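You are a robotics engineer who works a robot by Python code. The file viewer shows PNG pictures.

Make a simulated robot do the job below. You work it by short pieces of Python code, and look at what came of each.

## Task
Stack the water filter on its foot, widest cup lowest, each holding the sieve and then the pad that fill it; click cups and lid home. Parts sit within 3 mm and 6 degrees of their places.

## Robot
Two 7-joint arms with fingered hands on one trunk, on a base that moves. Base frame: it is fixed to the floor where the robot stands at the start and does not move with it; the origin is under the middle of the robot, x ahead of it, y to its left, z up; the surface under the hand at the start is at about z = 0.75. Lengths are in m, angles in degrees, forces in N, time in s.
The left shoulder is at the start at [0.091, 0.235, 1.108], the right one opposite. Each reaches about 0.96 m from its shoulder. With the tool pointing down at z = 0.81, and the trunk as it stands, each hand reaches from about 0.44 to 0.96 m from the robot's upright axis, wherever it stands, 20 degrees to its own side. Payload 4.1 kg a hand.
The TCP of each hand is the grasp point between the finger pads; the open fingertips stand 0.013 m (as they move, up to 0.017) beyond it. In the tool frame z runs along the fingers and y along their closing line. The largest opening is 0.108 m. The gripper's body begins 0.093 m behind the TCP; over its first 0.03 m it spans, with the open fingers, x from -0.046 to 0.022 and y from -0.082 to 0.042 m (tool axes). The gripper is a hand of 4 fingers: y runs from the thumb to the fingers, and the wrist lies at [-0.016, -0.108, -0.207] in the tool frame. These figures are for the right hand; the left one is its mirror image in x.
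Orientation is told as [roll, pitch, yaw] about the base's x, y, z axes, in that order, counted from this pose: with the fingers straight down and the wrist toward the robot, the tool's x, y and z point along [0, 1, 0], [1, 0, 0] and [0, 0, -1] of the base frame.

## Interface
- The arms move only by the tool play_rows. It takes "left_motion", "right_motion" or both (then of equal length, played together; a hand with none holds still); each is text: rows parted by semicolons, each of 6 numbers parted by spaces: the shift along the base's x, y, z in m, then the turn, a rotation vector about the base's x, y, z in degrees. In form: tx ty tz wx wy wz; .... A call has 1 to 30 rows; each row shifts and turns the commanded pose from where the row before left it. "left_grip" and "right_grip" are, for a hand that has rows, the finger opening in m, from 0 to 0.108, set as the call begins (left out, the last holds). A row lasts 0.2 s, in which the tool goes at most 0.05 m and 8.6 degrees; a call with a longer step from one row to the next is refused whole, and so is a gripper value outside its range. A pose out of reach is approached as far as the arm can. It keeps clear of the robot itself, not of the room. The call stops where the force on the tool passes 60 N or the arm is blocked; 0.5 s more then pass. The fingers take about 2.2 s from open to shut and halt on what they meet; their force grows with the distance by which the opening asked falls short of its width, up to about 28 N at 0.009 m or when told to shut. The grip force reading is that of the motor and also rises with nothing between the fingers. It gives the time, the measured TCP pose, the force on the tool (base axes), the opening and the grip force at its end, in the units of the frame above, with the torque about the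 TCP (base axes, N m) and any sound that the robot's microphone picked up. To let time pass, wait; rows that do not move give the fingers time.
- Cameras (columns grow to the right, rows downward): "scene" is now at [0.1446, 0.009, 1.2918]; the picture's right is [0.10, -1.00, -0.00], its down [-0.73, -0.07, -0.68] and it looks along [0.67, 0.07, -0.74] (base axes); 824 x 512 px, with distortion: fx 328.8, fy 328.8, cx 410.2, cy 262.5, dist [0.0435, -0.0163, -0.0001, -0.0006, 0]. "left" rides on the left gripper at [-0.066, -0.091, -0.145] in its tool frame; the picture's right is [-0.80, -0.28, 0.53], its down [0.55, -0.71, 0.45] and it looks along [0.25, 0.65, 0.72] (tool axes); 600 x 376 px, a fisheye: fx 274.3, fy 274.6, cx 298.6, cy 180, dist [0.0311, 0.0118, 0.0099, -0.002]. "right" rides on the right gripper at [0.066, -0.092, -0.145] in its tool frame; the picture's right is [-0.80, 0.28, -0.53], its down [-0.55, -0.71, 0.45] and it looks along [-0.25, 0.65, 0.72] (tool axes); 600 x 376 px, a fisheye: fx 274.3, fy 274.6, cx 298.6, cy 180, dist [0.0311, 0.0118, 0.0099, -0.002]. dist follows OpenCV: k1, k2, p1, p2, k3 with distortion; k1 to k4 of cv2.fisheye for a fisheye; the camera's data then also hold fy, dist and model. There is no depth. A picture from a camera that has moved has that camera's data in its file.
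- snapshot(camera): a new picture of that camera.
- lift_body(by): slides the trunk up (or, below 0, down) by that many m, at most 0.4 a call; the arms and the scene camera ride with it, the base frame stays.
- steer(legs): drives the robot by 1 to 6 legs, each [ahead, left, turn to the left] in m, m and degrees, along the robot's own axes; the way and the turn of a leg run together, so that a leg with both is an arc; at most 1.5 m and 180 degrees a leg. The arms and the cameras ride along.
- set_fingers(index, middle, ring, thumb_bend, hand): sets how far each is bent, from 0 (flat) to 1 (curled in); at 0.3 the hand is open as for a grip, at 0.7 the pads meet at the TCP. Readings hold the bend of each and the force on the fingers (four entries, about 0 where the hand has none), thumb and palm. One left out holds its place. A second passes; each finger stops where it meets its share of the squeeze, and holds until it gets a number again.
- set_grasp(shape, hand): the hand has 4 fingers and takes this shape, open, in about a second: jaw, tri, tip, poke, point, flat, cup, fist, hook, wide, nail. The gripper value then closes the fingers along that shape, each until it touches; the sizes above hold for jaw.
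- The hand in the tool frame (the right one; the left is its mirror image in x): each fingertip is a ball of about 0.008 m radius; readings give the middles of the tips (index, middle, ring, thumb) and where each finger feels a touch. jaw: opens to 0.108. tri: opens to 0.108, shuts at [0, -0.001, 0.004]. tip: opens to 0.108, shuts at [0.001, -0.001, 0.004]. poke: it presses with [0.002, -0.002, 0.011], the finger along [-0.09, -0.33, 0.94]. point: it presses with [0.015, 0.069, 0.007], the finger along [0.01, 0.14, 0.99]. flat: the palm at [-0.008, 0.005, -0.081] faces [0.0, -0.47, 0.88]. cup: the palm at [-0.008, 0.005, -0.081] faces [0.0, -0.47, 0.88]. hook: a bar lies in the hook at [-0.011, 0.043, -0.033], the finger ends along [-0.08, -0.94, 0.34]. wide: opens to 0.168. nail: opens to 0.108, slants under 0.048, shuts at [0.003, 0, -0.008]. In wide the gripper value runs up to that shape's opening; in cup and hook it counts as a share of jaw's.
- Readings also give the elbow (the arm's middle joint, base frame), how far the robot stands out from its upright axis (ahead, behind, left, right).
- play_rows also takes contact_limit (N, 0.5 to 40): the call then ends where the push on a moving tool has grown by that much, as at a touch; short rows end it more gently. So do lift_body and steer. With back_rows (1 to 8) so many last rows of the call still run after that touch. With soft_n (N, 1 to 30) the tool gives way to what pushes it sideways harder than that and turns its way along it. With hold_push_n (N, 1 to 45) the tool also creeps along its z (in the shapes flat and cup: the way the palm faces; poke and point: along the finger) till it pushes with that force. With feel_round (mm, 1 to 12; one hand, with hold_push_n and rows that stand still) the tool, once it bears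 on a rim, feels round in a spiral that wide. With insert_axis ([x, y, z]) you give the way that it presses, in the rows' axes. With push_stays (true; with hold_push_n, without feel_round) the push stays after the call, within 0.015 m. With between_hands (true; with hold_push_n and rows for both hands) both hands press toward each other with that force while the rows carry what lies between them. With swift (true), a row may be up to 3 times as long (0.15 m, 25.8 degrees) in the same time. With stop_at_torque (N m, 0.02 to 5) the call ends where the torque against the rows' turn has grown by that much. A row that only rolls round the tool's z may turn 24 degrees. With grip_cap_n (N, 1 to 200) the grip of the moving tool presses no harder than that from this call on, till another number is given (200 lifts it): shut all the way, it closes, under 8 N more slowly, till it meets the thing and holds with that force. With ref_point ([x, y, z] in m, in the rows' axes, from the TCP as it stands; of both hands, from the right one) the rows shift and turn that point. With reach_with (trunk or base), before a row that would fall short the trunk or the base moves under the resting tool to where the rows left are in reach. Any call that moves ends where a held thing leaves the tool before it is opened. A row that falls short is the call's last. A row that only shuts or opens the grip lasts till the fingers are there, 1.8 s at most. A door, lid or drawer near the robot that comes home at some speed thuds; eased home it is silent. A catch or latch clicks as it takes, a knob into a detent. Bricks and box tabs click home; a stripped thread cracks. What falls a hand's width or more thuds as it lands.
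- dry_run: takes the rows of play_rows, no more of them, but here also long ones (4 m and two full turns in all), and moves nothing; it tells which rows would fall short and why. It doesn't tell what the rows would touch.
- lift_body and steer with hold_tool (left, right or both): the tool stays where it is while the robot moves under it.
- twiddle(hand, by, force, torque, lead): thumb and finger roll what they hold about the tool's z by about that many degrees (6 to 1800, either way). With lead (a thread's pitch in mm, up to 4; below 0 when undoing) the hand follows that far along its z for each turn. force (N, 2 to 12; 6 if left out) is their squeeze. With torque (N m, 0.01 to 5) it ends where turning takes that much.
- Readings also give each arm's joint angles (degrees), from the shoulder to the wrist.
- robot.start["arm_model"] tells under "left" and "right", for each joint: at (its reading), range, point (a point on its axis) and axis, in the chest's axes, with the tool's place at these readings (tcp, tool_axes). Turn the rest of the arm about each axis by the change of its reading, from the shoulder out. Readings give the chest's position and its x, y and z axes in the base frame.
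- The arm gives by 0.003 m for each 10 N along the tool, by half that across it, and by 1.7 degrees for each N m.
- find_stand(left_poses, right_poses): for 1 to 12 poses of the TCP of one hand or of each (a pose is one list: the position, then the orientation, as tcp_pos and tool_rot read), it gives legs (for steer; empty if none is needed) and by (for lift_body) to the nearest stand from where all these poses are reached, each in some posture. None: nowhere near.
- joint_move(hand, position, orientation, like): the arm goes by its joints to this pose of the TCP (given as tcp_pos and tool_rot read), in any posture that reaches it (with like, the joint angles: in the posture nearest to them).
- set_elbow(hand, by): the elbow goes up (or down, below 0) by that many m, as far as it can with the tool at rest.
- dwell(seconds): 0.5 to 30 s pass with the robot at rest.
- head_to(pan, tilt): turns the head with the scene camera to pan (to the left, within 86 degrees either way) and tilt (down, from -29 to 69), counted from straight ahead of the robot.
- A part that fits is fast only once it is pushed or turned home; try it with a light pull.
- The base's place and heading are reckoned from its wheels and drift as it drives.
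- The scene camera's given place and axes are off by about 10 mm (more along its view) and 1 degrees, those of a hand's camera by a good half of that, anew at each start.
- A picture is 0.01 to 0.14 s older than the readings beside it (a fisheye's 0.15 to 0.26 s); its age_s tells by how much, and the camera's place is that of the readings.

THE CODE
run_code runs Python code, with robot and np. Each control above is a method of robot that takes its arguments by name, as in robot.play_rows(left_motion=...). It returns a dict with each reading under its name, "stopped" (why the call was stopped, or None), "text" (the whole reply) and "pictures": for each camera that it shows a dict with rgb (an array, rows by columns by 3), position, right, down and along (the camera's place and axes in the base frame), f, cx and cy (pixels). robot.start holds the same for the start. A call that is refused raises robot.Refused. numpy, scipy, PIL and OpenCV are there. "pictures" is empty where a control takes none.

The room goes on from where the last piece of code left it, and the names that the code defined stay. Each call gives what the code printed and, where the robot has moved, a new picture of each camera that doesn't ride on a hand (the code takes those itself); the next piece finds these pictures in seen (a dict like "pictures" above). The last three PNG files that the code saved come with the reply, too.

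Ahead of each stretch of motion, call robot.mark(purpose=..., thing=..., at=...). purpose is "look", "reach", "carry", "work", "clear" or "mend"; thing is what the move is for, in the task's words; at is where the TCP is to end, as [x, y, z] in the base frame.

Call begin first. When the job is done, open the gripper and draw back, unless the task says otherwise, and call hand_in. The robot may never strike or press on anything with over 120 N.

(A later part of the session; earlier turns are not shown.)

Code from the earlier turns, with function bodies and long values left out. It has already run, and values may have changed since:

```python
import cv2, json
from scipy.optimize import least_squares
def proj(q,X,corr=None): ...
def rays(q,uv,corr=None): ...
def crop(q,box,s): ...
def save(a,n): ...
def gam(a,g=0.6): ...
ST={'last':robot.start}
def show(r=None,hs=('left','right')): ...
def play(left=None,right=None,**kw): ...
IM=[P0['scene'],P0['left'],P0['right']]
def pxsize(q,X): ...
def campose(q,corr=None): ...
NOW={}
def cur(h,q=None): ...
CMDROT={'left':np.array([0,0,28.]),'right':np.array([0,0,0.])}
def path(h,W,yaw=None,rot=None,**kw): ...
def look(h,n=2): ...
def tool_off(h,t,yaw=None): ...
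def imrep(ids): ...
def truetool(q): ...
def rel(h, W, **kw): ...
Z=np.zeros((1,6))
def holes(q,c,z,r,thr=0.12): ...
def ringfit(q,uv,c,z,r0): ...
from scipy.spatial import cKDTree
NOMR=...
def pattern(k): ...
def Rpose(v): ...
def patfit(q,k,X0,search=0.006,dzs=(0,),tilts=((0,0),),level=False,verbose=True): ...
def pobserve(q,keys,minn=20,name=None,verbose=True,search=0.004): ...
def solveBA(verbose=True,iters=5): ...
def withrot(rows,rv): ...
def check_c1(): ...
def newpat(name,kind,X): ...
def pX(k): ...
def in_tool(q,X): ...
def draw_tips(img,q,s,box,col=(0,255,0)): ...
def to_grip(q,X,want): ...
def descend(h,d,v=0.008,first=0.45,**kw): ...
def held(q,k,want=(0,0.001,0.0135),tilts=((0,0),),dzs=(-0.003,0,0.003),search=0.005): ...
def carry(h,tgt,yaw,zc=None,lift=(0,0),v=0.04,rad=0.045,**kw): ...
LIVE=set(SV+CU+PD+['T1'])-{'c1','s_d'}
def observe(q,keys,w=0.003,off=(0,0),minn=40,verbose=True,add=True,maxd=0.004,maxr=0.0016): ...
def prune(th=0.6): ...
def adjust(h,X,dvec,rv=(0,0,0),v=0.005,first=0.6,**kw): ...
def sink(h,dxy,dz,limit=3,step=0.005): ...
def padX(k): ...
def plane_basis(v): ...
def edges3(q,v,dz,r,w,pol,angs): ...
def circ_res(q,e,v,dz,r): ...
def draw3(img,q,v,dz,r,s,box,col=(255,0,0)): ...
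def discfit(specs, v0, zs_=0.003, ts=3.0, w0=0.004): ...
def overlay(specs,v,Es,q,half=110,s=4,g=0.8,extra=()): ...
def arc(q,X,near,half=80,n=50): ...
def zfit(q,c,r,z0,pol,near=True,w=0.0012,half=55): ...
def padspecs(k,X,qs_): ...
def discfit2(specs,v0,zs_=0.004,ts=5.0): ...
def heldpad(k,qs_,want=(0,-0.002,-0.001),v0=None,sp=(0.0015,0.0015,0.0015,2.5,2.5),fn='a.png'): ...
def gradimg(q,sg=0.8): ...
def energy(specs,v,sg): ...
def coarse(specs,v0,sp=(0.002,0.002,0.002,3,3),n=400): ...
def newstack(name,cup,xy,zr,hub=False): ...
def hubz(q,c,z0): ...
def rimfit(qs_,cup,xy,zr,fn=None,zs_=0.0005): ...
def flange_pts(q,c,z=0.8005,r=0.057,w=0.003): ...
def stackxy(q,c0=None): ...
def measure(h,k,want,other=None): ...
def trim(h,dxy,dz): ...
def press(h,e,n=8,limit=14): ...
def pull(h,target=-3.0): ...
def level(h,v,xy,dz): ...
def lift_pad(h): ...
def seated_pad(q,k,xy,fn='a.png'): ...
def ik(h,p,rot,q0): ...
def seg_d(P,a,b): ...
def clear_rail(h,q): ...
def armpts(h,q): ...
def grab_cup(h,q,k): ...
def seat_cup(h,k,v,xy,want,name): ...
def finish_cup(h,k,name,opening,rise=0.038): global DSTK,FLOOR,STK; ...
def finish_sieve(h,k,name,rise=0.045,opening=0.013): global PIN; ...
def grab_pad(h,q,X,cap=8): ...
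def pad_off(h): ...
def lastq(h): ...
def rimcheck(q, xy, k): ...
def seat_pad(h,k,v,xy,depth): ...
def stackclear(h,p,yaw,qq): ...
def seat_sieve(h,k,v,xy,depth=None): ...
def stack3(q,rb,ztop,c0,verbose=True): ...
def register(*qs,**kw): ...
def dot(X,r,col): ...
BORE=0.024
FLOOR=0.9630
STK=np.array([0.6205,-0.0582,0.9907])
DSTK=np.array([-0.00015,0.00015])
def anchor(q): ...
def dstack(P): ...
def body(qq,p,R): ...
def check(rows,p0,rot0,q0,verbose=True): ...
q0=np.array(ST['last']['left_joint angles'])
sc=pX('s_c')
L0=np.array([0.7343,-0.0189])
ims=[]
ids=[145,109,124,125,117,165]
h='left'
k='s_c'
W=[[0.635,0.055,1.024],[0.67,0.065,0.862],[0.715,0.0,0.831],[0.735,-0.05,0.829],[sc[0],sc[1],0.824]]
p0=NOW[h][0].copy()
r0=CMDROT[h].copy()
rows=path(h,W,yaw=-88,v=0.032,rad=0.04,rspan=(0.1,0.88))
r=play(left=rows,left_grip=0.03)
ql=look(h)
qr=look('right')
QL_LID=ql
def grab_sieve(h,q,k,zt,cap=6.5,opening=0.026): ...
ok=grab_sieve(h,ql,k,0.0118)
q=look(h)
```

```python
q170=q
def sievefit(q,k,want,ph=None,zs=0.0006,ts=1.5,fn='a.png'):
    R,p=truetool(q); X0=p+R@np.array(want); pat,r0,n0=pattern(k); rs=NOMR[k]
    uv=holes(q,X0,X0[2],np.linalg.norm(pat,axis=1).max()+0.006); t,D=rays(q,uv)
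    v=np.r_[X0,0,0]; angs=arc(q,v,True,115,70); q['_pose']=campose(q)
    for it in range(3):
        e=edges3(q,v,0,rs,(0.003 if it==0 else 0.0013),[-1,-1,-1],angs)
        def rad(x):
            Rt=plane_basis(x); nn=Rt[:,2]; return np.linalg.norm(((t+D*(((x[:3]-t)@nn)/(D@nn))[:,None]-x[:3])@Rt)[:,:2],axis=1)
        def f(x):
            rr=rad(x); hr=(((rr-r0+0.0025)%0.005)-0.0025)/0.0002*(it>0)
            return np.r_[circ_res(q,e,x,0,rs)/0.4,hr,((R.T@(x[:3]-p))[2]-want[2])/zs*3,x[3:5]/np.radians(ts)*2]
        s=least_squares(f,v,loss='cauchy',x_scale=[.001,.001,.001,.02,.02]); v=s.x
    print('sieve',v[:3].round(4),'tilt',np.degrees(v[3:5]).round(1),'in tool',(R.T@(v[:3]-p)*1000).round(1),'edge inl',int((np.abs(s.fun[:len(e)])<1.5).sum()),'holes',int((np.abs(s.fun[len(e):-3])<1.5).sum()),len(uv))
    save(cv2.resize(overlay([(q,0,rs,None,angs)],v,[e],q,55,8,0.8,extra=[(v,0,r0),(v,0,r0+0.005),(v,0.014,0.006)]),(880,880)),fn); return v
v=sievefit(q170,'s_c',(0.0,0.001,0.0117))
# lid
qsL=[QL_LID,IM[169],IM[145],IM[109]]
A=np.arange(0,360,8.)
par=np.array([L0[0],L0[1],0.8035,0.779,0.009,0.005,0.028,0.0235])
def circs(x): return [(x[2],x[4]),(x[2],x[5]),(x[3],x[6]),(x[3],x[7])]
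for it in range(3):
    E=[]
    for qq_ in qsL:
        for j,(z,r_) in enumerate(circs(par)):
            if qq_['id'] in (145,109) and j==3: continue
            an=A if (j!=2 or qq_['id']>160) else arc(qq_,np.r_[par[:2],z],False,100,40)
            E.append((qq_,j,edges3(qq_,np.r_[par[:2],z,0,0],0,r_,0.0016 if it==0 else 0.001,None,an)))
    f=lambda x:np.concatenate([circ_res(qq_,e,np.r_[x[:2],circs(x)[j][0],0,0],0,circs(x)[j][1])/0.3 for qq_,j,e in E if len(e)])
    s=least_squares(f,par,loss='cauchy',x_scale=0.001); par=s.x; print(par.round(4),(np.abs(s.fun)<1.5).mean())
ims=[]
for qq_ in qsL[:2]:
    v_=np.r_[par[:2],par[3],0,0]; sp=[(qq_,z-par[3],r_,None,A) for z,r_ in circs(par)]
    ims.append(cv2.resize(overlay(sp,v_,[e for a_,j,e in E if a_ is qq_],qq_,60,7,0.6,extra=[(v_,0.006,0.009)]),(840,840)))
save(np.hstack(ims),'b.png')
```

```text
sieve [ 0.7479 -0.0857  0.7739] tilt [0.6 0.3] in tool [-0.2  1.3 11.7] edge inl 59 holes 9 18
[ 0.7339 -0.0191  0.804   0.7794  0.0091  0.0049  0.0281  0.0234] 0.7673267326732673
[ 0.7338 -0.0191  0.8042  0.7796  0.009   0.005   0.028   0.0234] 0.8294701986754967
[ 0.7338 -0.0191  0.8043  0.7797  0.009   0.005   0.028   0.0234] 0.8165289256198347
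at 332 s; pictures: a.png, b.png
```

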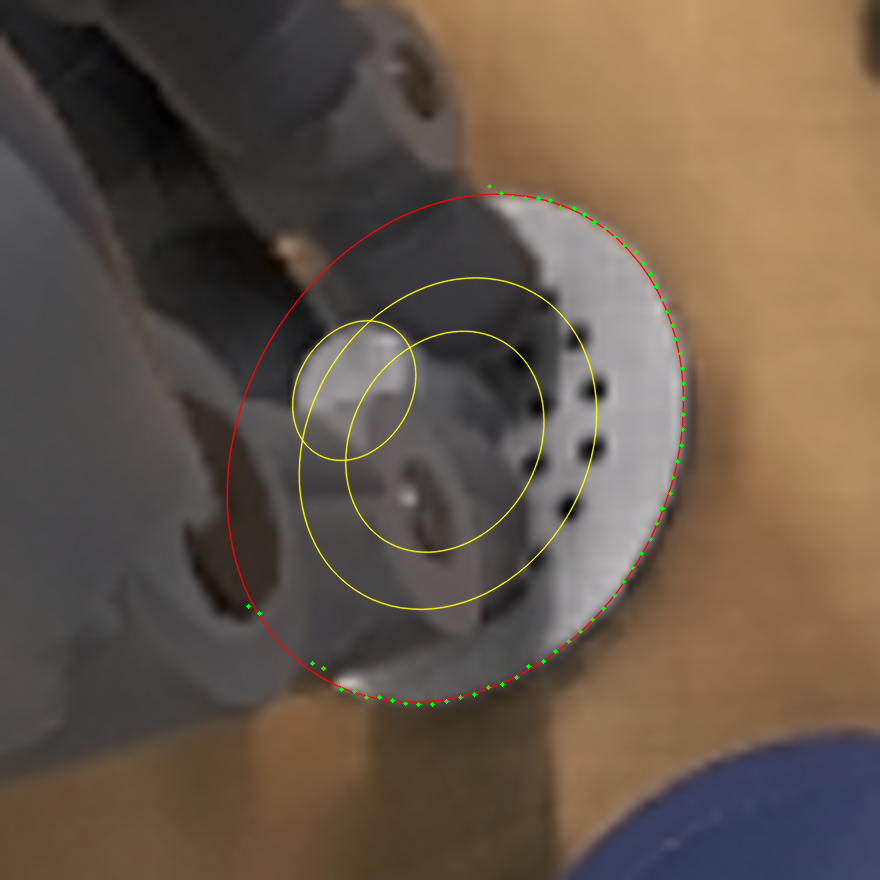

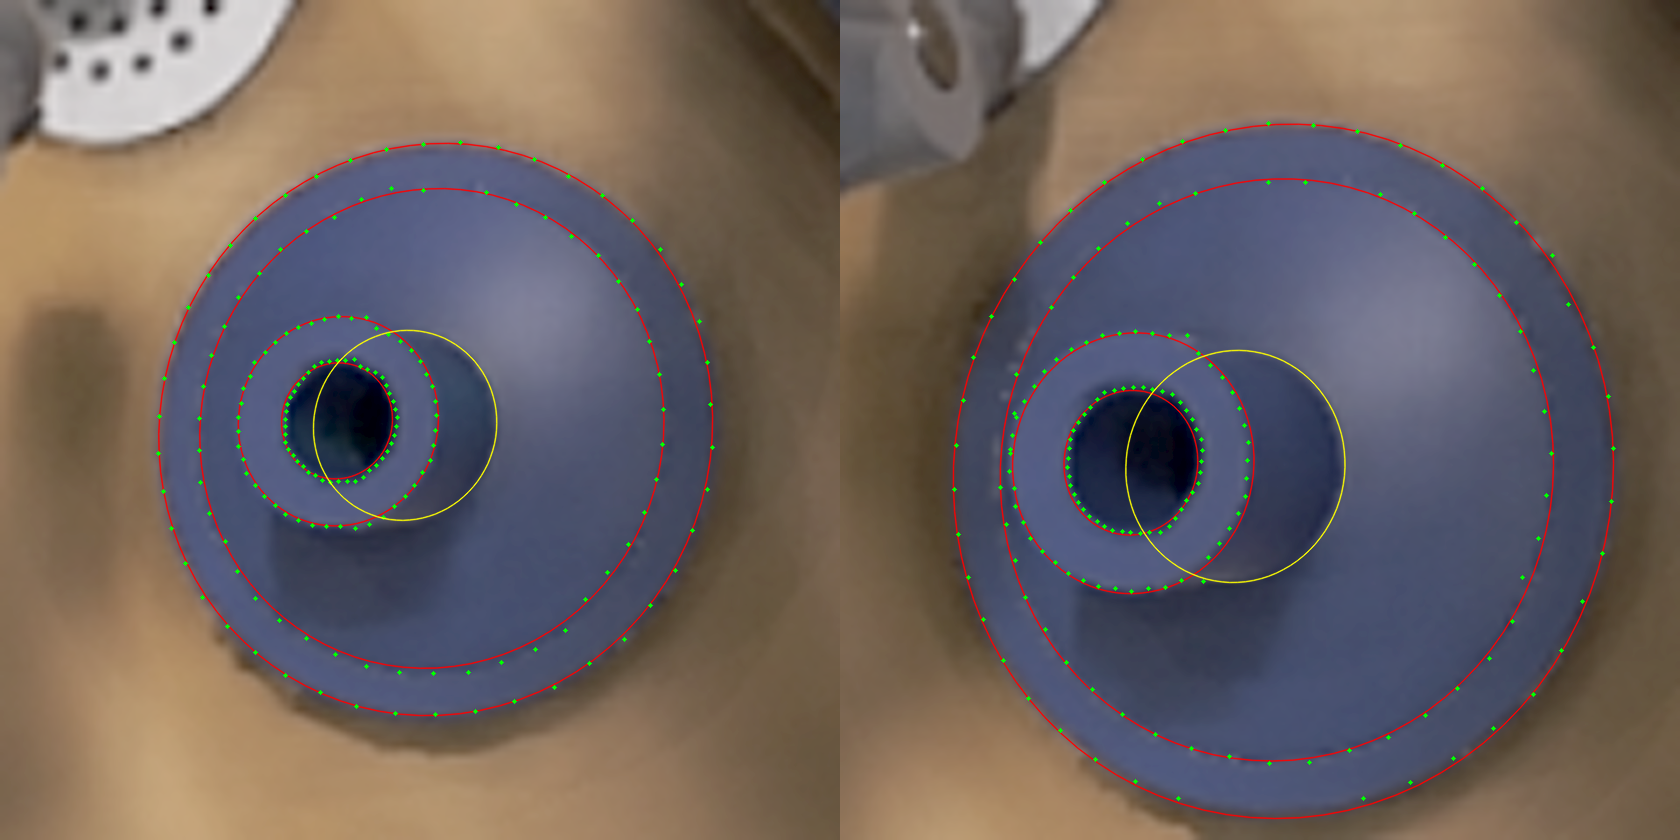

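```python
LID=par.copy(); want=(-0.0002,0.0018,0.0117)
tgt=np.r_[STK[:2],STK[2]+0.025]-tool_off(h,(want[0],want[1],0),-25)
robot.mark(purpose="carry",thing="sieve for the sixth cup",at=[float(tgt[0]),float(tgt[1]),float(STK[2]+0.008)])
cur(h); p0=NOW[h][0].copy(); r0=CMDROT[h].copy(); zc=tgt[2]+0.018; q0=np.array(ST['last']['left_joint angles'])
W=[[p0[0]-0.002,p0[1],0.832],[0.715,0.0,0.835],[0.668,0.062,0.868],[0.635,0.055,zc],[tgt[0],tgt[1],zc],tgt]
rows=path(h,W,yaw=-25,v=0.034,rad=0.032,rspan=(0.14,0.8))
print(len(rows),check(rows,p0,r0,q0,False)); print((p0+np.cumsum(rows[:,:3],0))[:6].round(3))
r=play(left=rows); show(r,[h])
ANCH=True
q=look(h); register(q); xy=stackxy(q); v=sievefit(q,k,want); rimcheck(q,xy+DSTK,k)
print('off',((v[:2]-xy-DSTK)*1000).round(1),'gap',(v[2]-0.003-STK[2])*1000)
qr=look('right'); save(gam(crop(qr,(30,0,230,130),5),0.8),'b.png')
```

```text
17 ({'arm-stack': 34, 'arm-rail': 31, 'link-stack': 45, 'link-rail': 54, 'cam-stack': 32, 'fing-stack': 9}, array([ 79.40306295,  31.04289909, -53.40914155, 111.61646475,
        56.58561985, -92.67252752,  63.03516628]))
[[ 0.748 -0.084  0.793]
 [ 0.746 -0.083  0.813]
 [ 0.737 -0.061  0.832]
 [ 0.726 -0.03   0.834]
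 [ 0.712  0.     0.838]
 [ 0.695  0.026  0.849]]
t 336.3 stopped: None
left [0.6184, -0.0588, 1.0174] [0.4, -0.1, -25.1] F [0.4, 0.3, -0.5] M [0.0, -0.03, 0.02] gap 0.0034 gf 4.7 [1.9, 3.0, 0.0, 0.0, 3.5, 0.1]
   tips [[-0.0093, 0.0079, 0.0037], [0.0102, 0.0071, 0.0036], [0.0264, -0.0051, -0.0692], [-0.0004, -0.0113, 0.0027]] q [82.6, 33.1, -57.0, 112.7, 58.5, -90.2, 65.8]
  > left_touch: [[-0.0045, 0.0035, 0.004], [0.0048, 0.0058, 0.0038], -, [-0.0003, -0.0044, 0.003]]
  > left joints allow a turn about the tool's z of: [150.0, -140.0]
img 171 left tool [ 0.6171 -0.0558  1.0133] [  0.49   0.03 -24.89]
171 left refs [] []
BA worst [(70, 's_c', 0.75), (72, 's_c', 0.74), (76, 'p_tan_h', 0.68), (66, 'p_tan_h', 0.64)] median 0.16
stack3 171 [ 0.6207 -0.0562 -0.0032] inl 59 45 sd [0.1  0.06 0.24]
stack 171 left [ 0.6206 -0.0563] inl 59 sd [0.08 0.09]
sieve [ 0.6177 -0.0568  1.0038] tilt [-3.8  0.2] in tool [-0.7  1.  11.8] edge inl 58 holes 2 21
   rim says [-0.2 -0.1] inl 45
off [-2.7 -0.7] gap 10.11747406372432
img 172 right tool [ 0.5982 -0.2881  0.9712] [ 0.08 -0.55 12.35]
at 336 s; pictures: scene, a.png, b.png
```

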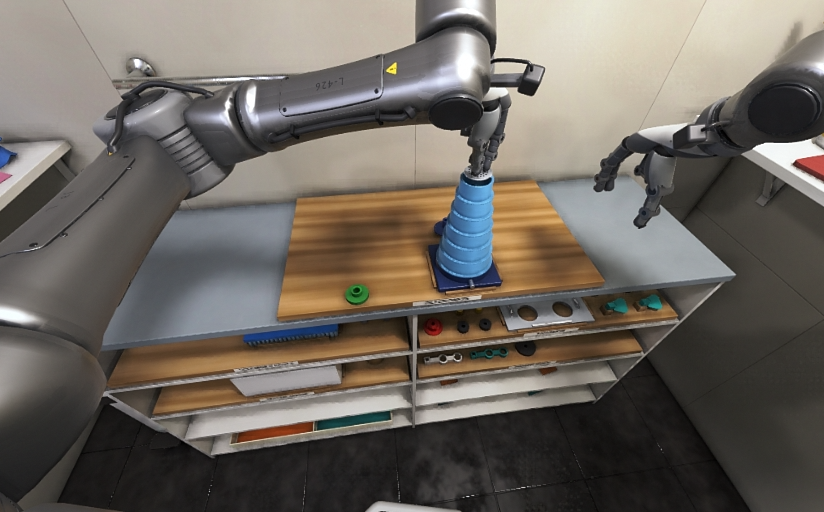

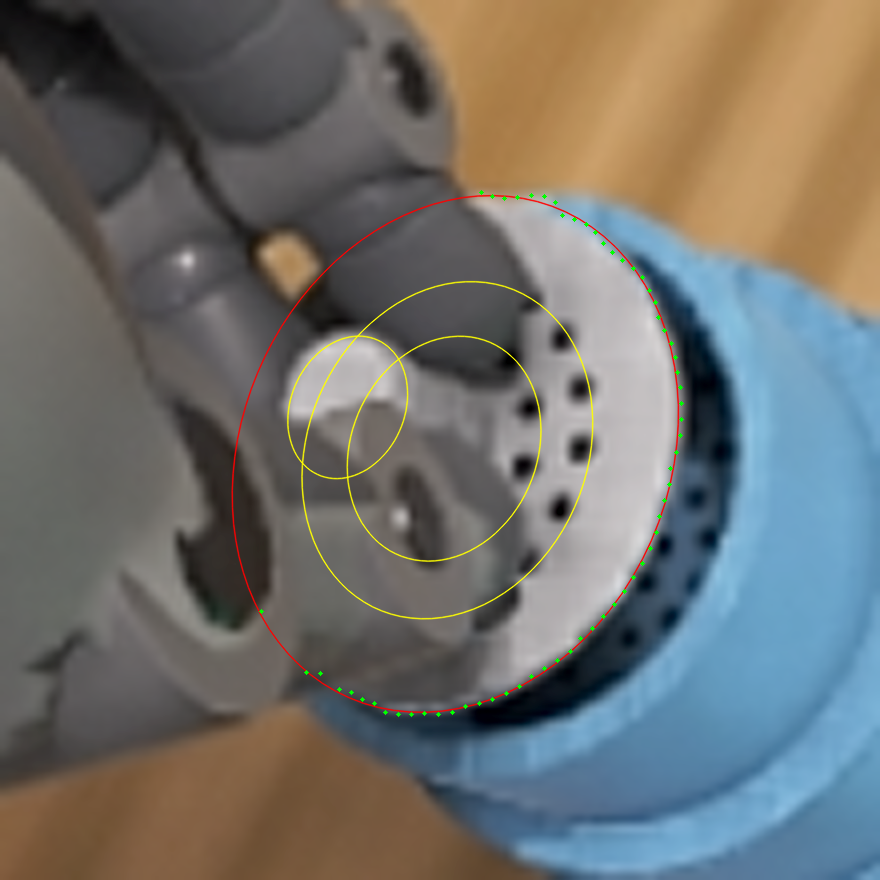

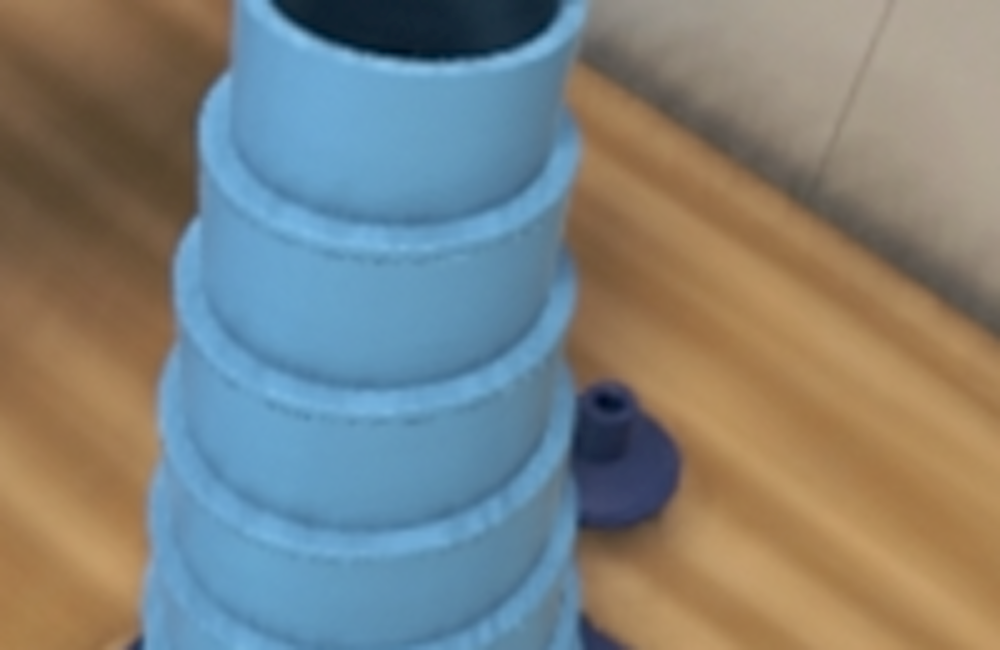

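```python
def sievefit2(q,k,want,tl0=(0,0),zs=0.0006,ts=3,fn='a.png',edge=True):
    R,p=truetool(q); X0=p+R@np.array(want); pat,r0,n0=pattern(k); rs=NOMR[k]
    uv=holes(q,X0,X0[2],np.linalg.norm(pat,axis=1).max()+0.003); t,D=rays(q,uv)
    v=np.r_[X0,np.radians(tl0)]; angs=arc(q,v,True,80,50); angp=arc(q,v,False,130,30); q['_pose']=campose(q)
    for it in range(3):
        e=edges3(q,v,-0.003,rs,(0.002 if it==0 else 0.0011),[-1,-1,-1],angs) if edge else np.zeros((0,2))
        e2=edges3(q,v,0.014,0.006,0.0015 if it==0 else 0.001,[-1,-1,-1],angp)
        def rad(x):
            Rt=plane_basis(x); nn=Rt[:,2]; return np.linalg.norm(((t+D*(((x[:3]-t)@nn)/(D@nn))[:,None]-x[:3])@Rt)[:,:2],axis=1)
        def f(x):
            rr=rad(x); hr=(((rr-r0+0.0025)%0.005)-0.0025)/(0.0005 if it==0 else 0.00015)
            return np.r_[circ_res(q,e,x,-0.003,rs)/0.5 if len(e) else [],circ_res(q,e2,x,0.014,0.006)/0.5,hr,((R.T@(x[:3]-p))[2]-want[2])/zs*2,x[3:5]/np.radians(ts)]
        s=least_squares(f,v,loss='cauchy',x_scale=[.001,.001,.001,.02,.02]); v=s.x
    n1=len(e); n2=n1+len(e2)
    print('sieve',v[:3].round(4),'tilt',np.degrees(v[3:5]).round(1),'in tool',(R.T@(v[:3]-p)*1000).round(1),'edge',int((np.abs(s.fun[:n1])<1.5).sum()),'pin',int((np.abs(s.fun[n1:n2])<1.5).sum()),'holes',int((np.abs(s.fun[n2:-3])<1.5).sum()),len(uv))
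    save(cv2.resize(overlay([(q,-0.003,rs,None,angs),(q,0.014,0.006,None,angp)],v,[e,e2],q,55,8,0.8,extra=[(v,0,r0),(v,0,r0+0.005),(v,0,rs)]),(880,880)),fn); return v
v=sievefit2(q,k,(0.0,0.002,0.0117))
print('off',((v[:2]-xy-DSTK)*1000).round(1),'gap',(v[2]-0.003-STK[2])*1000)
v_=sievefit2(q170,k,(0.0,0.002,0.0117),edge=False,fn='b.png')
```

```text
sieve [ 0.62   -0.0561  1.0009] tilt [-2.3  5.4] in tool [ 0.8  2.8 14.7] edge 50 pin 24 holes 6 18
off [-0.4  0. ] gap 7.1683578278607385
sieve [ 0.748  -0.0841  0.7739] tilt [8.1 1.6] in tool [ 0.  -0.3 11.7] edge 0 pin 28 holes 8 17
at 336 s; pictures: a.png, b.png
```

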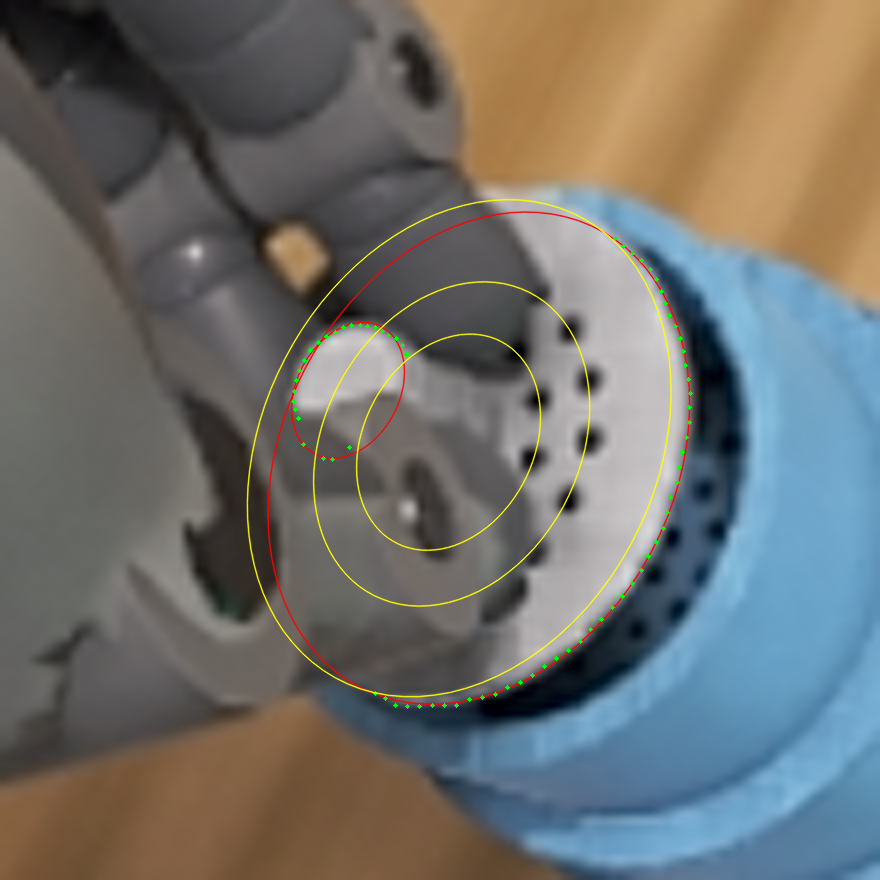

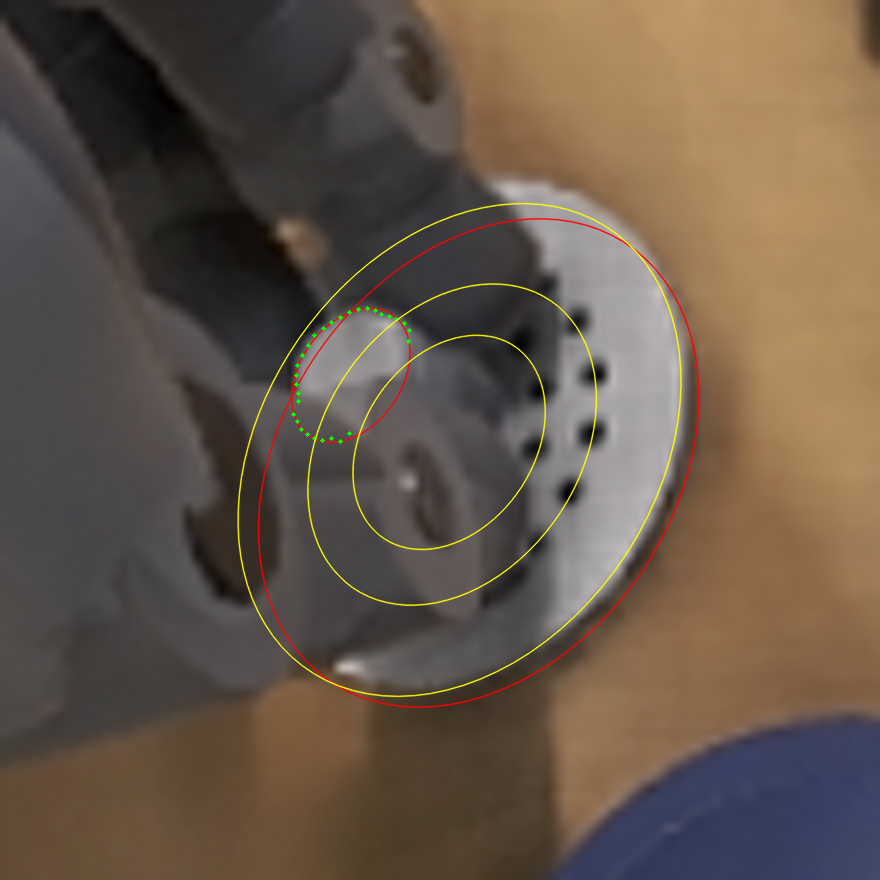

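```python
v170=sievefit(q170,'s_c',(0.0,0.001,0.0117),fn='b.png')
R1,p1=truetool(q170); R2,p2=truetool(q)
X1=v170[:3]; w1=R1.T@(X1-p1); X2=p2+R2@w1
u1=holes(q170,X1,X1[2],0.0185); u2=holes(q,X2,X2[2],0.0185)
dd,ii=cKDTree(u2).query(u1); m=dd<2.6
print(np.c_[u1[m],u2[ii[m]]-u1[m]].round(2))
a=gam(crop(q170,(280,195,350,275),12),0.7); b=gam(crop(q,(280,195,350,275),12),0.7)
save(np.hstack([a,b]),'a.png')
```

```text
sieve [ 0.7479 -0.0857  0.7739] tilt [0.6 0.3] in tool [-0.2  1.3 11.7] edge inl 59 holes 9 18
[[ 3.2148e+02  2.1933e+02 -8.4000e-01 -1.2400e+00]
 [ 3.2575e+02  2.2376e+02 -9.0000e-01 -9.5000e-01]
 [ 3.1881e+02  2.2635e+02 -6.9000e-01 -7.2000e-01]
 [ 3.2794e+02  2.3023e+02 -8.0000e-01 -1.1600e+00]
 [ 3.0125e+02  2.3232e+02  2.9000e-01 -2.5000e-01]
 [ 3.2098e+02  2.3220e+02 -1.8000e-01 -6.8000e-01]
 [ 3.2749e+02  2.3775e+02 -3.6000e-01 -1.1200e+00]
 [ 3.2039e+02  2.3963e+02 -3.4000e-01 -7.9000e-01]
 [ 3.2475e+02  2.4507e+02 -1.1000e-01 -9.5000e-01]
 [ 3.0763e+02  2.4994e+02  1.7000e-01 -1.9000e-01]
 [ 3.2067e+02  2.5156e+02 -3.2000e-01 -8.3000e-01]
 [ 3.1768e+02  2.5584e+02  4.0000e-02 -2.1000e-01]
 [ 3.0625e+02  2.6053e+02  1.1000e-01  1.0000e-01]]
at 336 s; pictures: b.png, a.png
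```

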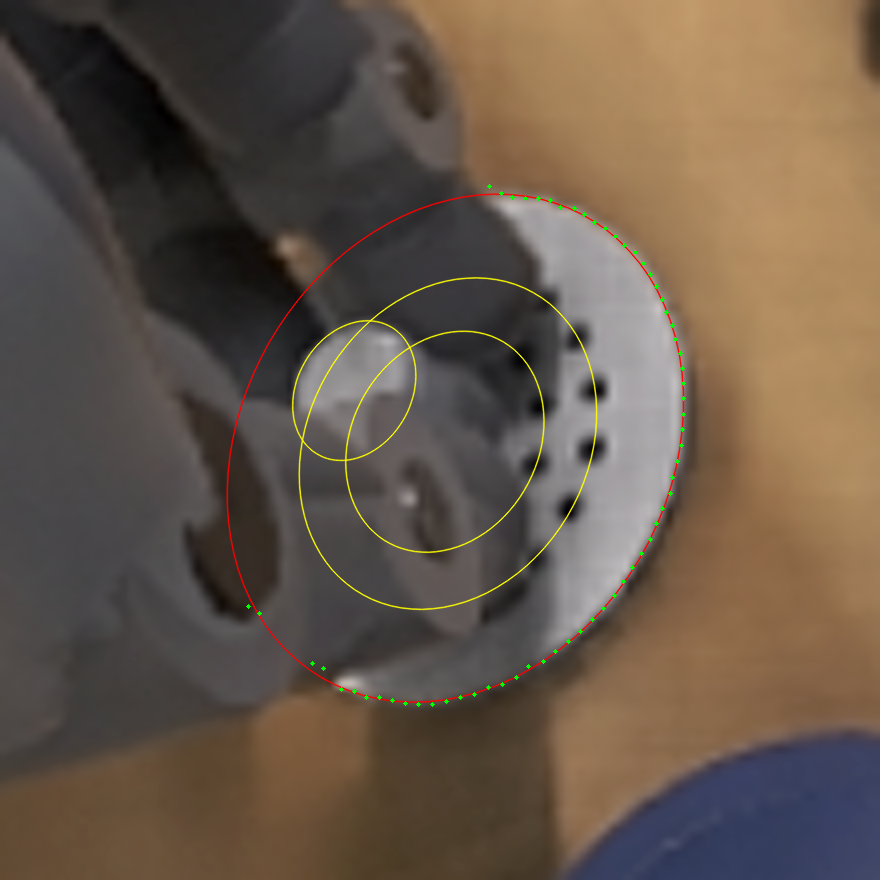

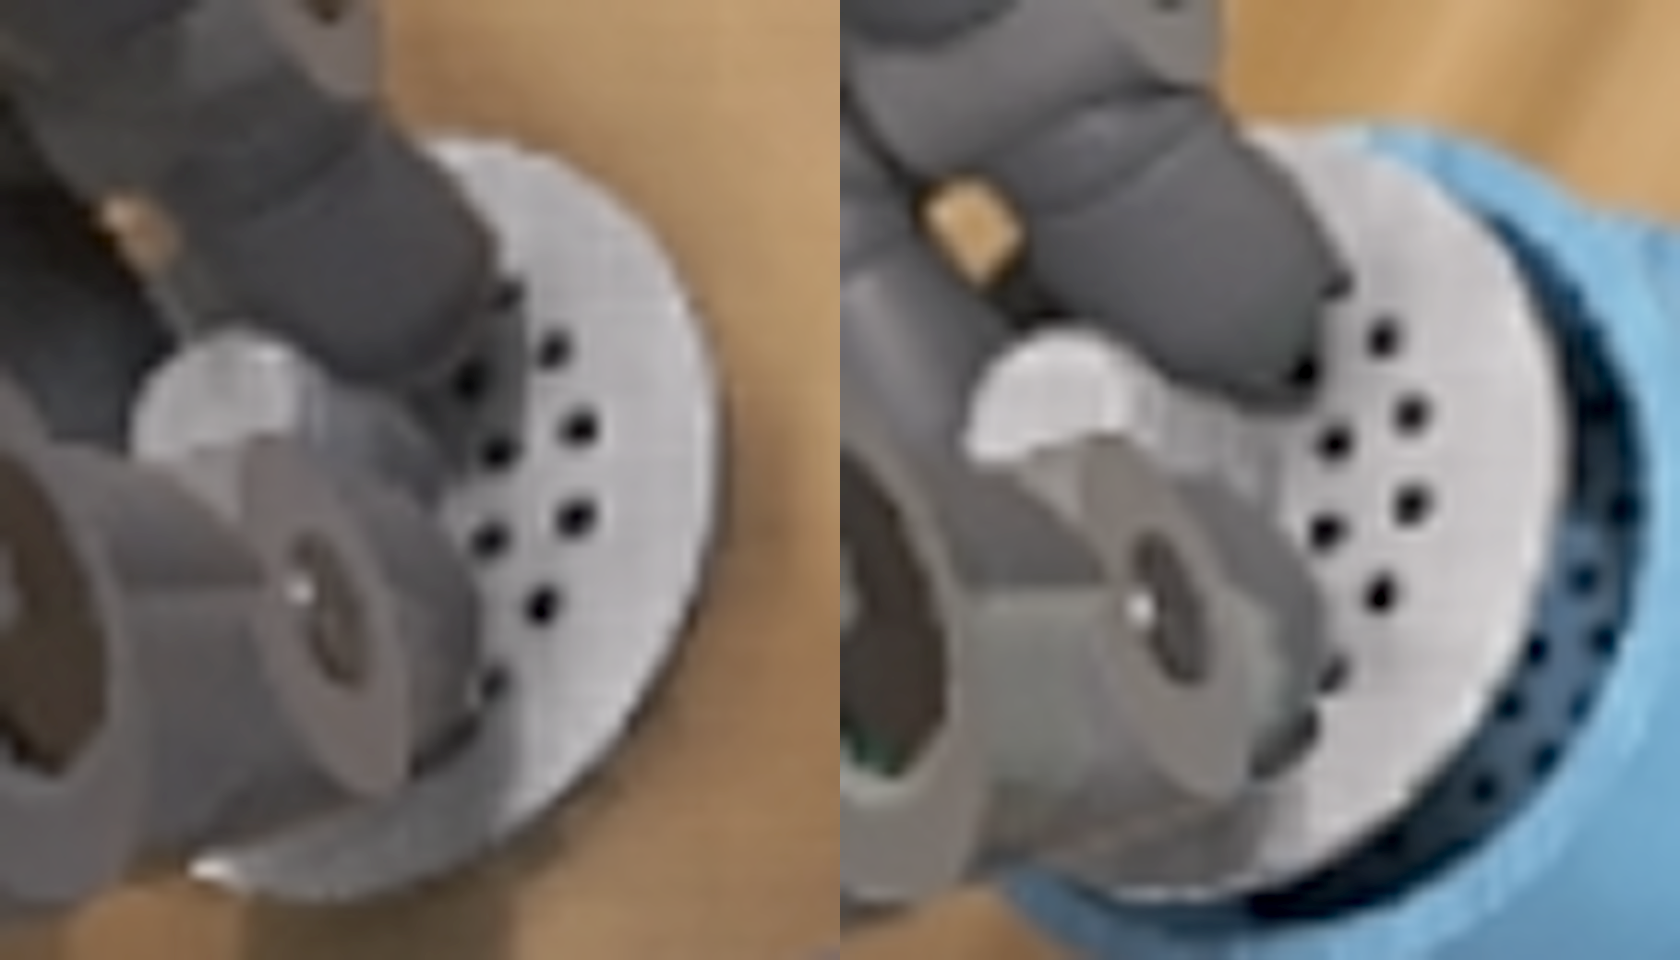

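```python
want=np.array([0.0,0.0019,0.0117])
def rigid(q,want,th,verbose=True):
    x=stack3(q,BORE,STK[2],STK); R,p=truetool(q); X=p+R@want; e=x[:2]+DSTK-X[:2]; gap=X[2]-th-STK[2]-(x[2]+0.0004)
    print('off',(-e*1000).round(1),'gap',round(gap*1000,1)); return e,gap
e,gap=rigid(q,want,0.003)
r=play(left=rel(h,[[e[0],e[1],-(gap-0.0035)*0.5],[e[0],e[1],-(gap-0.0035)]],v=0.004,rad=0.002))
q=look(h); register(q); e,gap=rigid(q,want,0.003)
save(gam(crop(q,(250,170,380,300),7),0.7),'a.png'); qr=look('right'); save(gam(crop(qr,(30,0,230,130),5),0.8),'b.png')
```

```text
stack3 171 [ 0.6207 -0.0562 -0.0009] inl 59 45 sd [0.1  0.06 0.24]
off [-1.7 -0.4] gap 10.7
img 173 left tool [ 0.6179 -0.0568  1.0079] [  0.46  -0.14 -25.06]
173 left refs [] []
BA worst [(70, 's_c', 0.75), (72, 's_c', 0.74), (76, 'p_tan_h', 0.68), (66, 'p_tan_h', 0.64)] median 0.16
stack3 173 [ 0.6196 -0.0575 -0.0015] inl 58 44 sd [0.1  0.05 0.23]
stack3 173 [ 6.196e-01 -5.750e-02 -6.000e-04] inl 58 44 sd [0.1  0.05 0.23]
off [ 0.3 -0.1] gap 3.6
img 174 right tool [ 0.5982 -0.2884  0.9712] [ 0.09 -0.55 12.34]
at 337 s; pictures: scene, a.png, b.png
```

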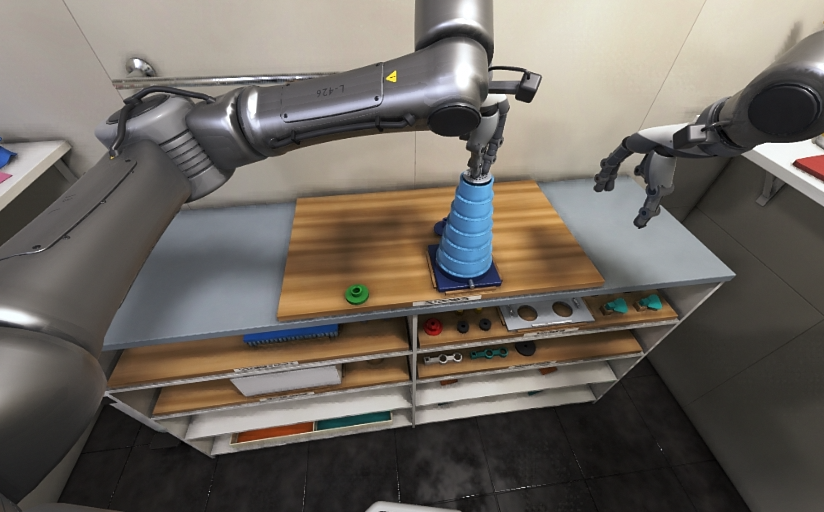

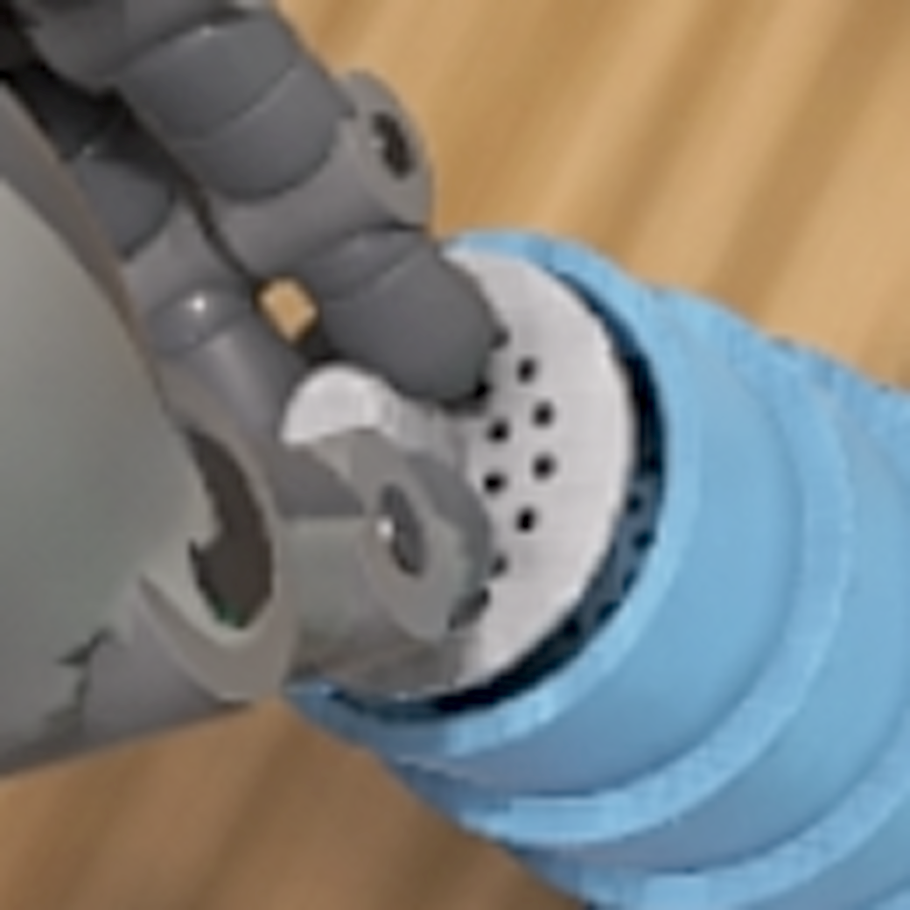

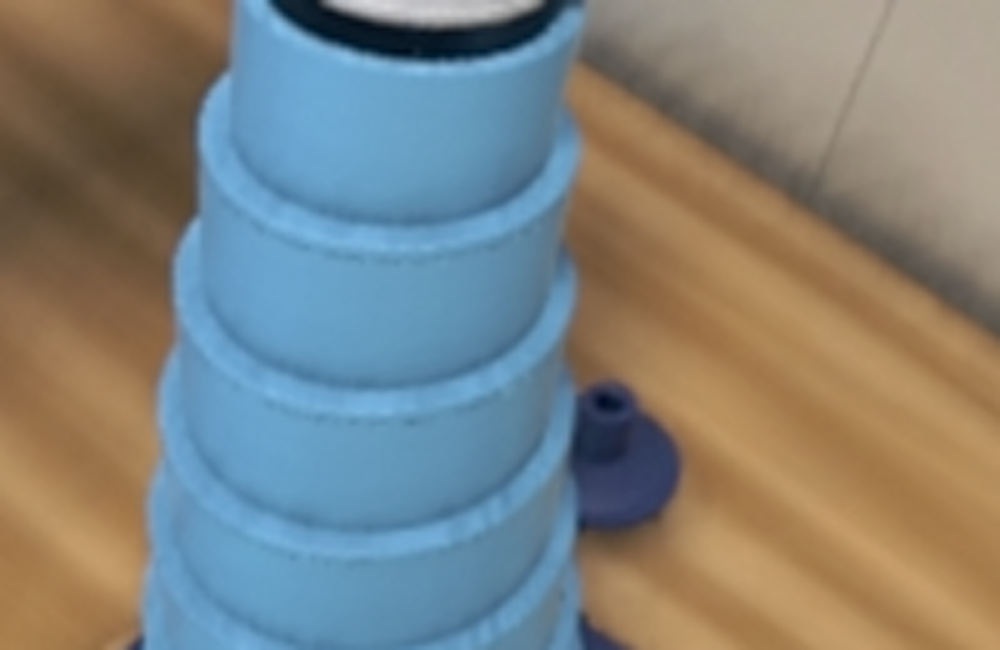

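```python
def cross(q,qr,want,th,r_,pol=[-1,-1,-1],half=50,fn='a.png'):
    xl=stack3(q,BORE,STK[2],STK,False); xr=stack3(qr,BORE,STK[2],STK,False); R,p=truetool(q); X=p+R@want; t=campose(q)[1]; u=(X-t)/np.linalg.norm(X-t)
    sh=xr-xl; v=np.r_[X+sh,0,0]; an=arc(qr,v,True,half,40)
    for it in range(2):
        e=edges3(qr,v,-th,r_,0.004 if it==0 else 0.002,pol,an)
        def f(x): return np.r_[circ_res(qr,e,np.r_[X+sh+u*x[0]+[0,0,x[1]],0,0],-th,r_)/0.3,x[1]/0.0007]
        s=least_squares(f,[0,0],loss='cauchy',x_scale=0.001); v=np.r_[X+sh+u*s.x[0]+[0,0,s.x[1]],0,0]
    off=v[:2]-xr[:2]; gap=v[2]-th-STK[2]-xr[2]
    print('slide along ray',(s.x*1000).round(1),'off',(off*1000).round(1),'gap',round(gap*1000,1),'inl',int((np.abs(s.fun)<1.7).sum()),len(e))
    box=(70,0,160,40); img=gam(crop(qr,box,11),0.8).copy(); draw3(img,qr,v,-th,r_,11,box); draw3(img,qr,np.r_[xr[:2],STK[2]+xr[2],0,0],0,BORE+0.0003,11,box,(255,255,0))
    for p_ in e: cv2.circle(img,tuple(((p_-box[:2]+0.5)*11-0.5).round().astype(int).tolist()),2,(0,255,0),-1)
    save(img,fn); return off,gap
off,gap=cross(q,qr,want,0.003,0.023)
```

```text
slide along ray [-0.4  1.2] off [-0.1  0. ] gap 5.5 inl 20 19
at 337 s; pictures: a.png
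```

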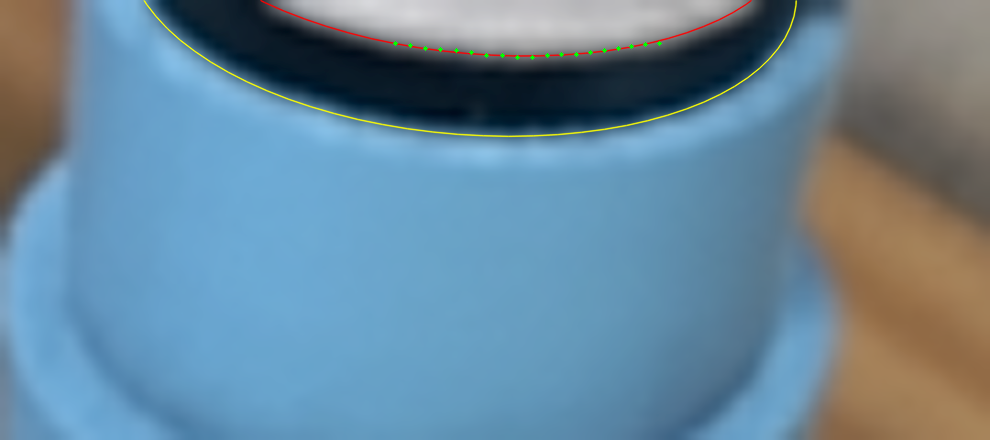

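```python
r=sink(h,np.array([-0.0004,0.0002]),-0.0105,step=0.0025,limit=3); show(r,[h])
q=look(h); register(q); e,gap=rigid(q,want,0.003)
save(gam(crop(q,(250,170,380,300),7),0.7),'a.png'); qr=look('right'); save(gam(crop(qr,(30,0,230,130),5),0.8),'b.png')
```

```text
t 338.7 stopped: None
left [0.6191, -0.0597, 0.9998] [0.3, -0.2, -25.1] F [0.0, 0.2, -0.4] M [-0.03, 0.0, -0.02] gap 0.004 gf 4.9 [1.9, 2.8, 0.0, 0.0, 3.3, 0.0]
   tips [[-0.0093, 0.0079, 0.0037], [0.0102, 0.0071, 0.0036], [0.0264, -0.0051, -0.0692], [-0.0004, -0.0113, 0.0027]] q [81.0, 33.0, -58.1, 113.1, 56.7, -89.3, 66.0]
  > left_touch: [[-0.0038, 0.004, 0.0038], [0.0053, 0.0044, 0.0045], -, [-0.0001, -0.005, 0.0034]]
  > left joints allow a turn about the tool's z of: [150.0, -140.0]
img 175 left tool [ 0.6182 -0.0559  0.998 ] [ 4.500e-01 -1.000e-02 -2.499e+01]
175 left refs [] []
BA worst [(70, 's_c', 0.75), (72, 's_c', 0.74), (76, 'p_tan_h', 0.68), (66, 'p_tan_h', 0.64)] median 0.16
stack3 175 [ 0.6202 -0.0563 -0.0025] inl 57 46 sd [0.12 0.08 0.25]
stack3 175 [ 0.6201 -0.0563 -0.0008] inl 57 44 sd [0.11 0.08 0.25]
off [-0.1 -0.5] gap -5.3
img 176 right tool [ 0.5982 -0.2886  0.9711] [ 0.1  -0.55 12.34]
at 339 s; pictures: scene, a.png, b.png
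```

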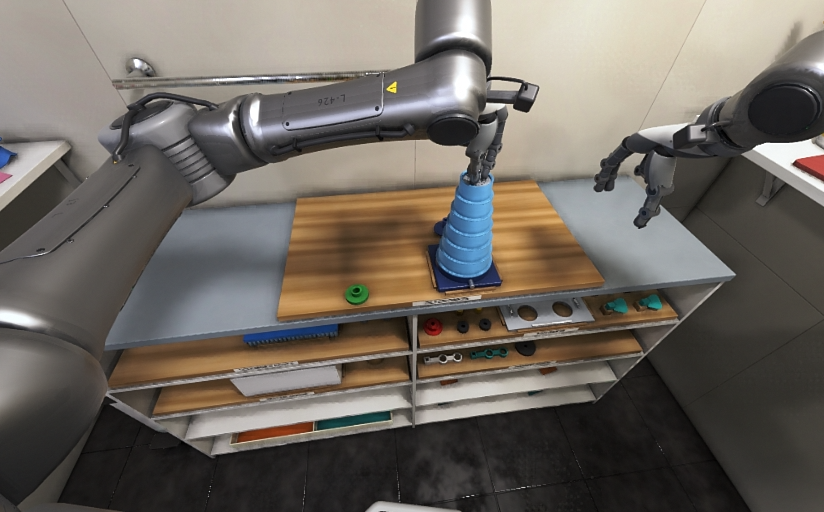

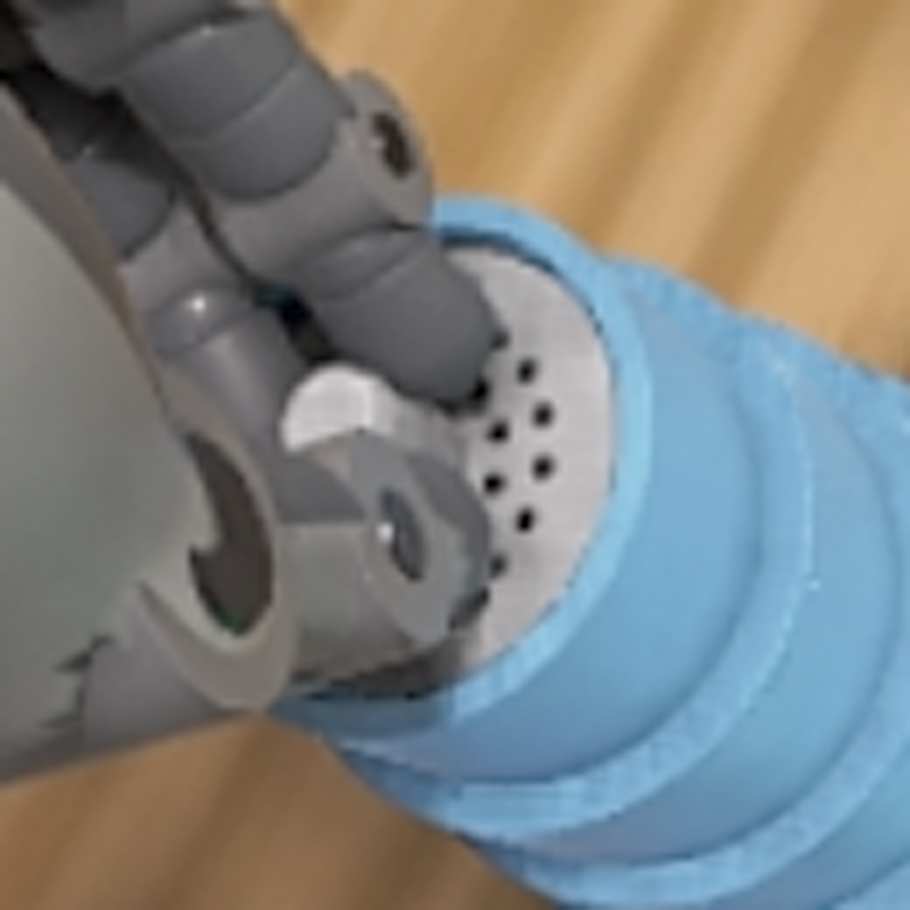

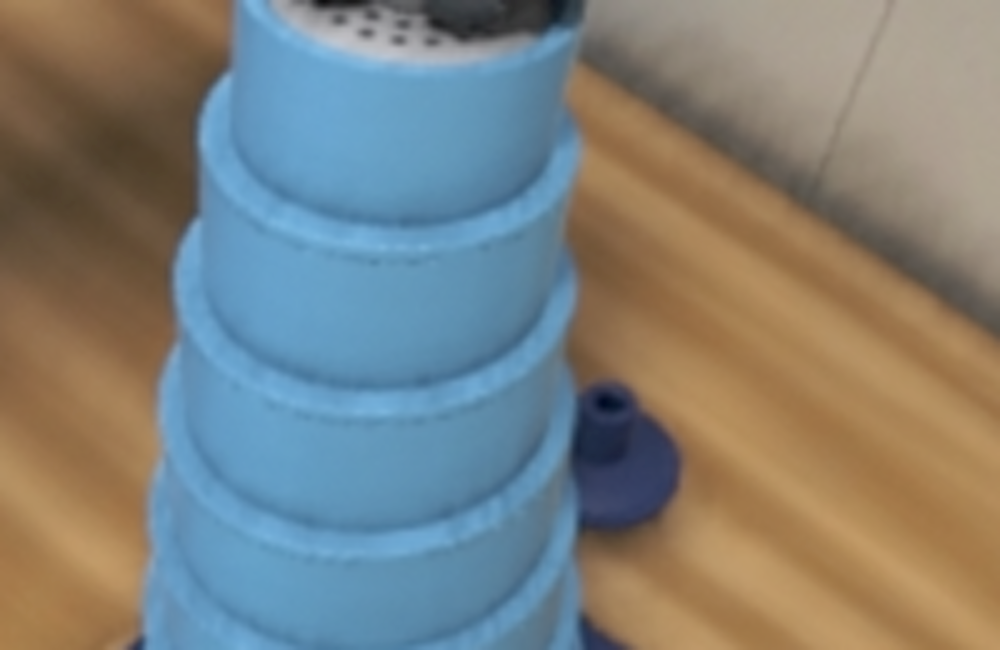

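```python
robot.mark(purpose="clear",thing="sieve for the sixth cup",at=[float(STK[0]),float(STK[1]),1.028])
r=play(left=Z,left_grip=0.0125); show(r,[h])
q=look(h); save(gam(crop(q,(250,170,380,300),7),0.7),'a.png')
ff=r['left_finger forces']
if max(ff)<1.0:
    r=play(left=rel(h,[[0,0,0.028]],v=0.015))
    q=look(h); register(q); xy=stackxy(q); d=patfit(q,k,np.r_[xy,FLOOR+0.003],dzs=(-0.002,0,0.002))
    save(gam(crop(q,(250,170,380,300),7),0.7),'c.png')
    if d: PIN=d['v'][:2]-xy-DSTK; print('sieve over floor',round((d['v'][2]-FLOOR)*1000,1),'pin',(PIN*1000).round(1))
```

```text
t 340.2 stopped: None
left [0.6191, -0.0596, 1.0] [0.3, -0.2, -25.1] F [-0.1, 0.3, -0.7] M [-0.03, -0.01, 0.04] gap 0.0137 gf 0.1 [0.0, 0.0, 0.0, 0.0, 0.0, 0.1]
   tips [[-0.0103, 0.0125, 0.0033], [0.0097, 0.0123, 0.0042], [0.0269, -0.0066, -0.0616], [0.0006, -0.0146, 0.0032]] q [81.0, 33.0, -58.0, 113.1, 56.7, -89.3, 66.0]
  > left_mean force: [-0.06, -0.05, 0.07]
  > right_mean force: [0.03, 0.24, -0.12]
  > left joints allow a turn about the tool's z of: [150.0, -140.0]
img 177 left tool [ 0.6182 -0.0558  0.9983] [  0.45  -0.03 -24.99]
img 178 left tool [ 0.6183 -0.057   1.0268] [  0.53  -0.12 -24.91]
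178 left refs [] []
BA worst [(70, 's_c', 0.75), (72, 's_c', 0.74), (76, 'p_tan_h', 0.68), (66, 'p_tan_h', 0.64)] median 0.16
stack3 178 [ 0.6197 -0.0574 -0.002 ] inl 58 50 sd [0.11 0.06 0.29]
stack 178 left [ 0.6196 -0.0573] inl 58 sd [0.09 0.09]
pat 178 s_c n 21 / 30 rms 0.11 [ 0.6185 -0.0575  0.9654] tilt [ 0.33 -0.35] ph 41.7 sdz 0.65
sieve over floor 2.4 pin [-1.  -0.4]
at 341 s; pictures: scene, a.png, c.png
```

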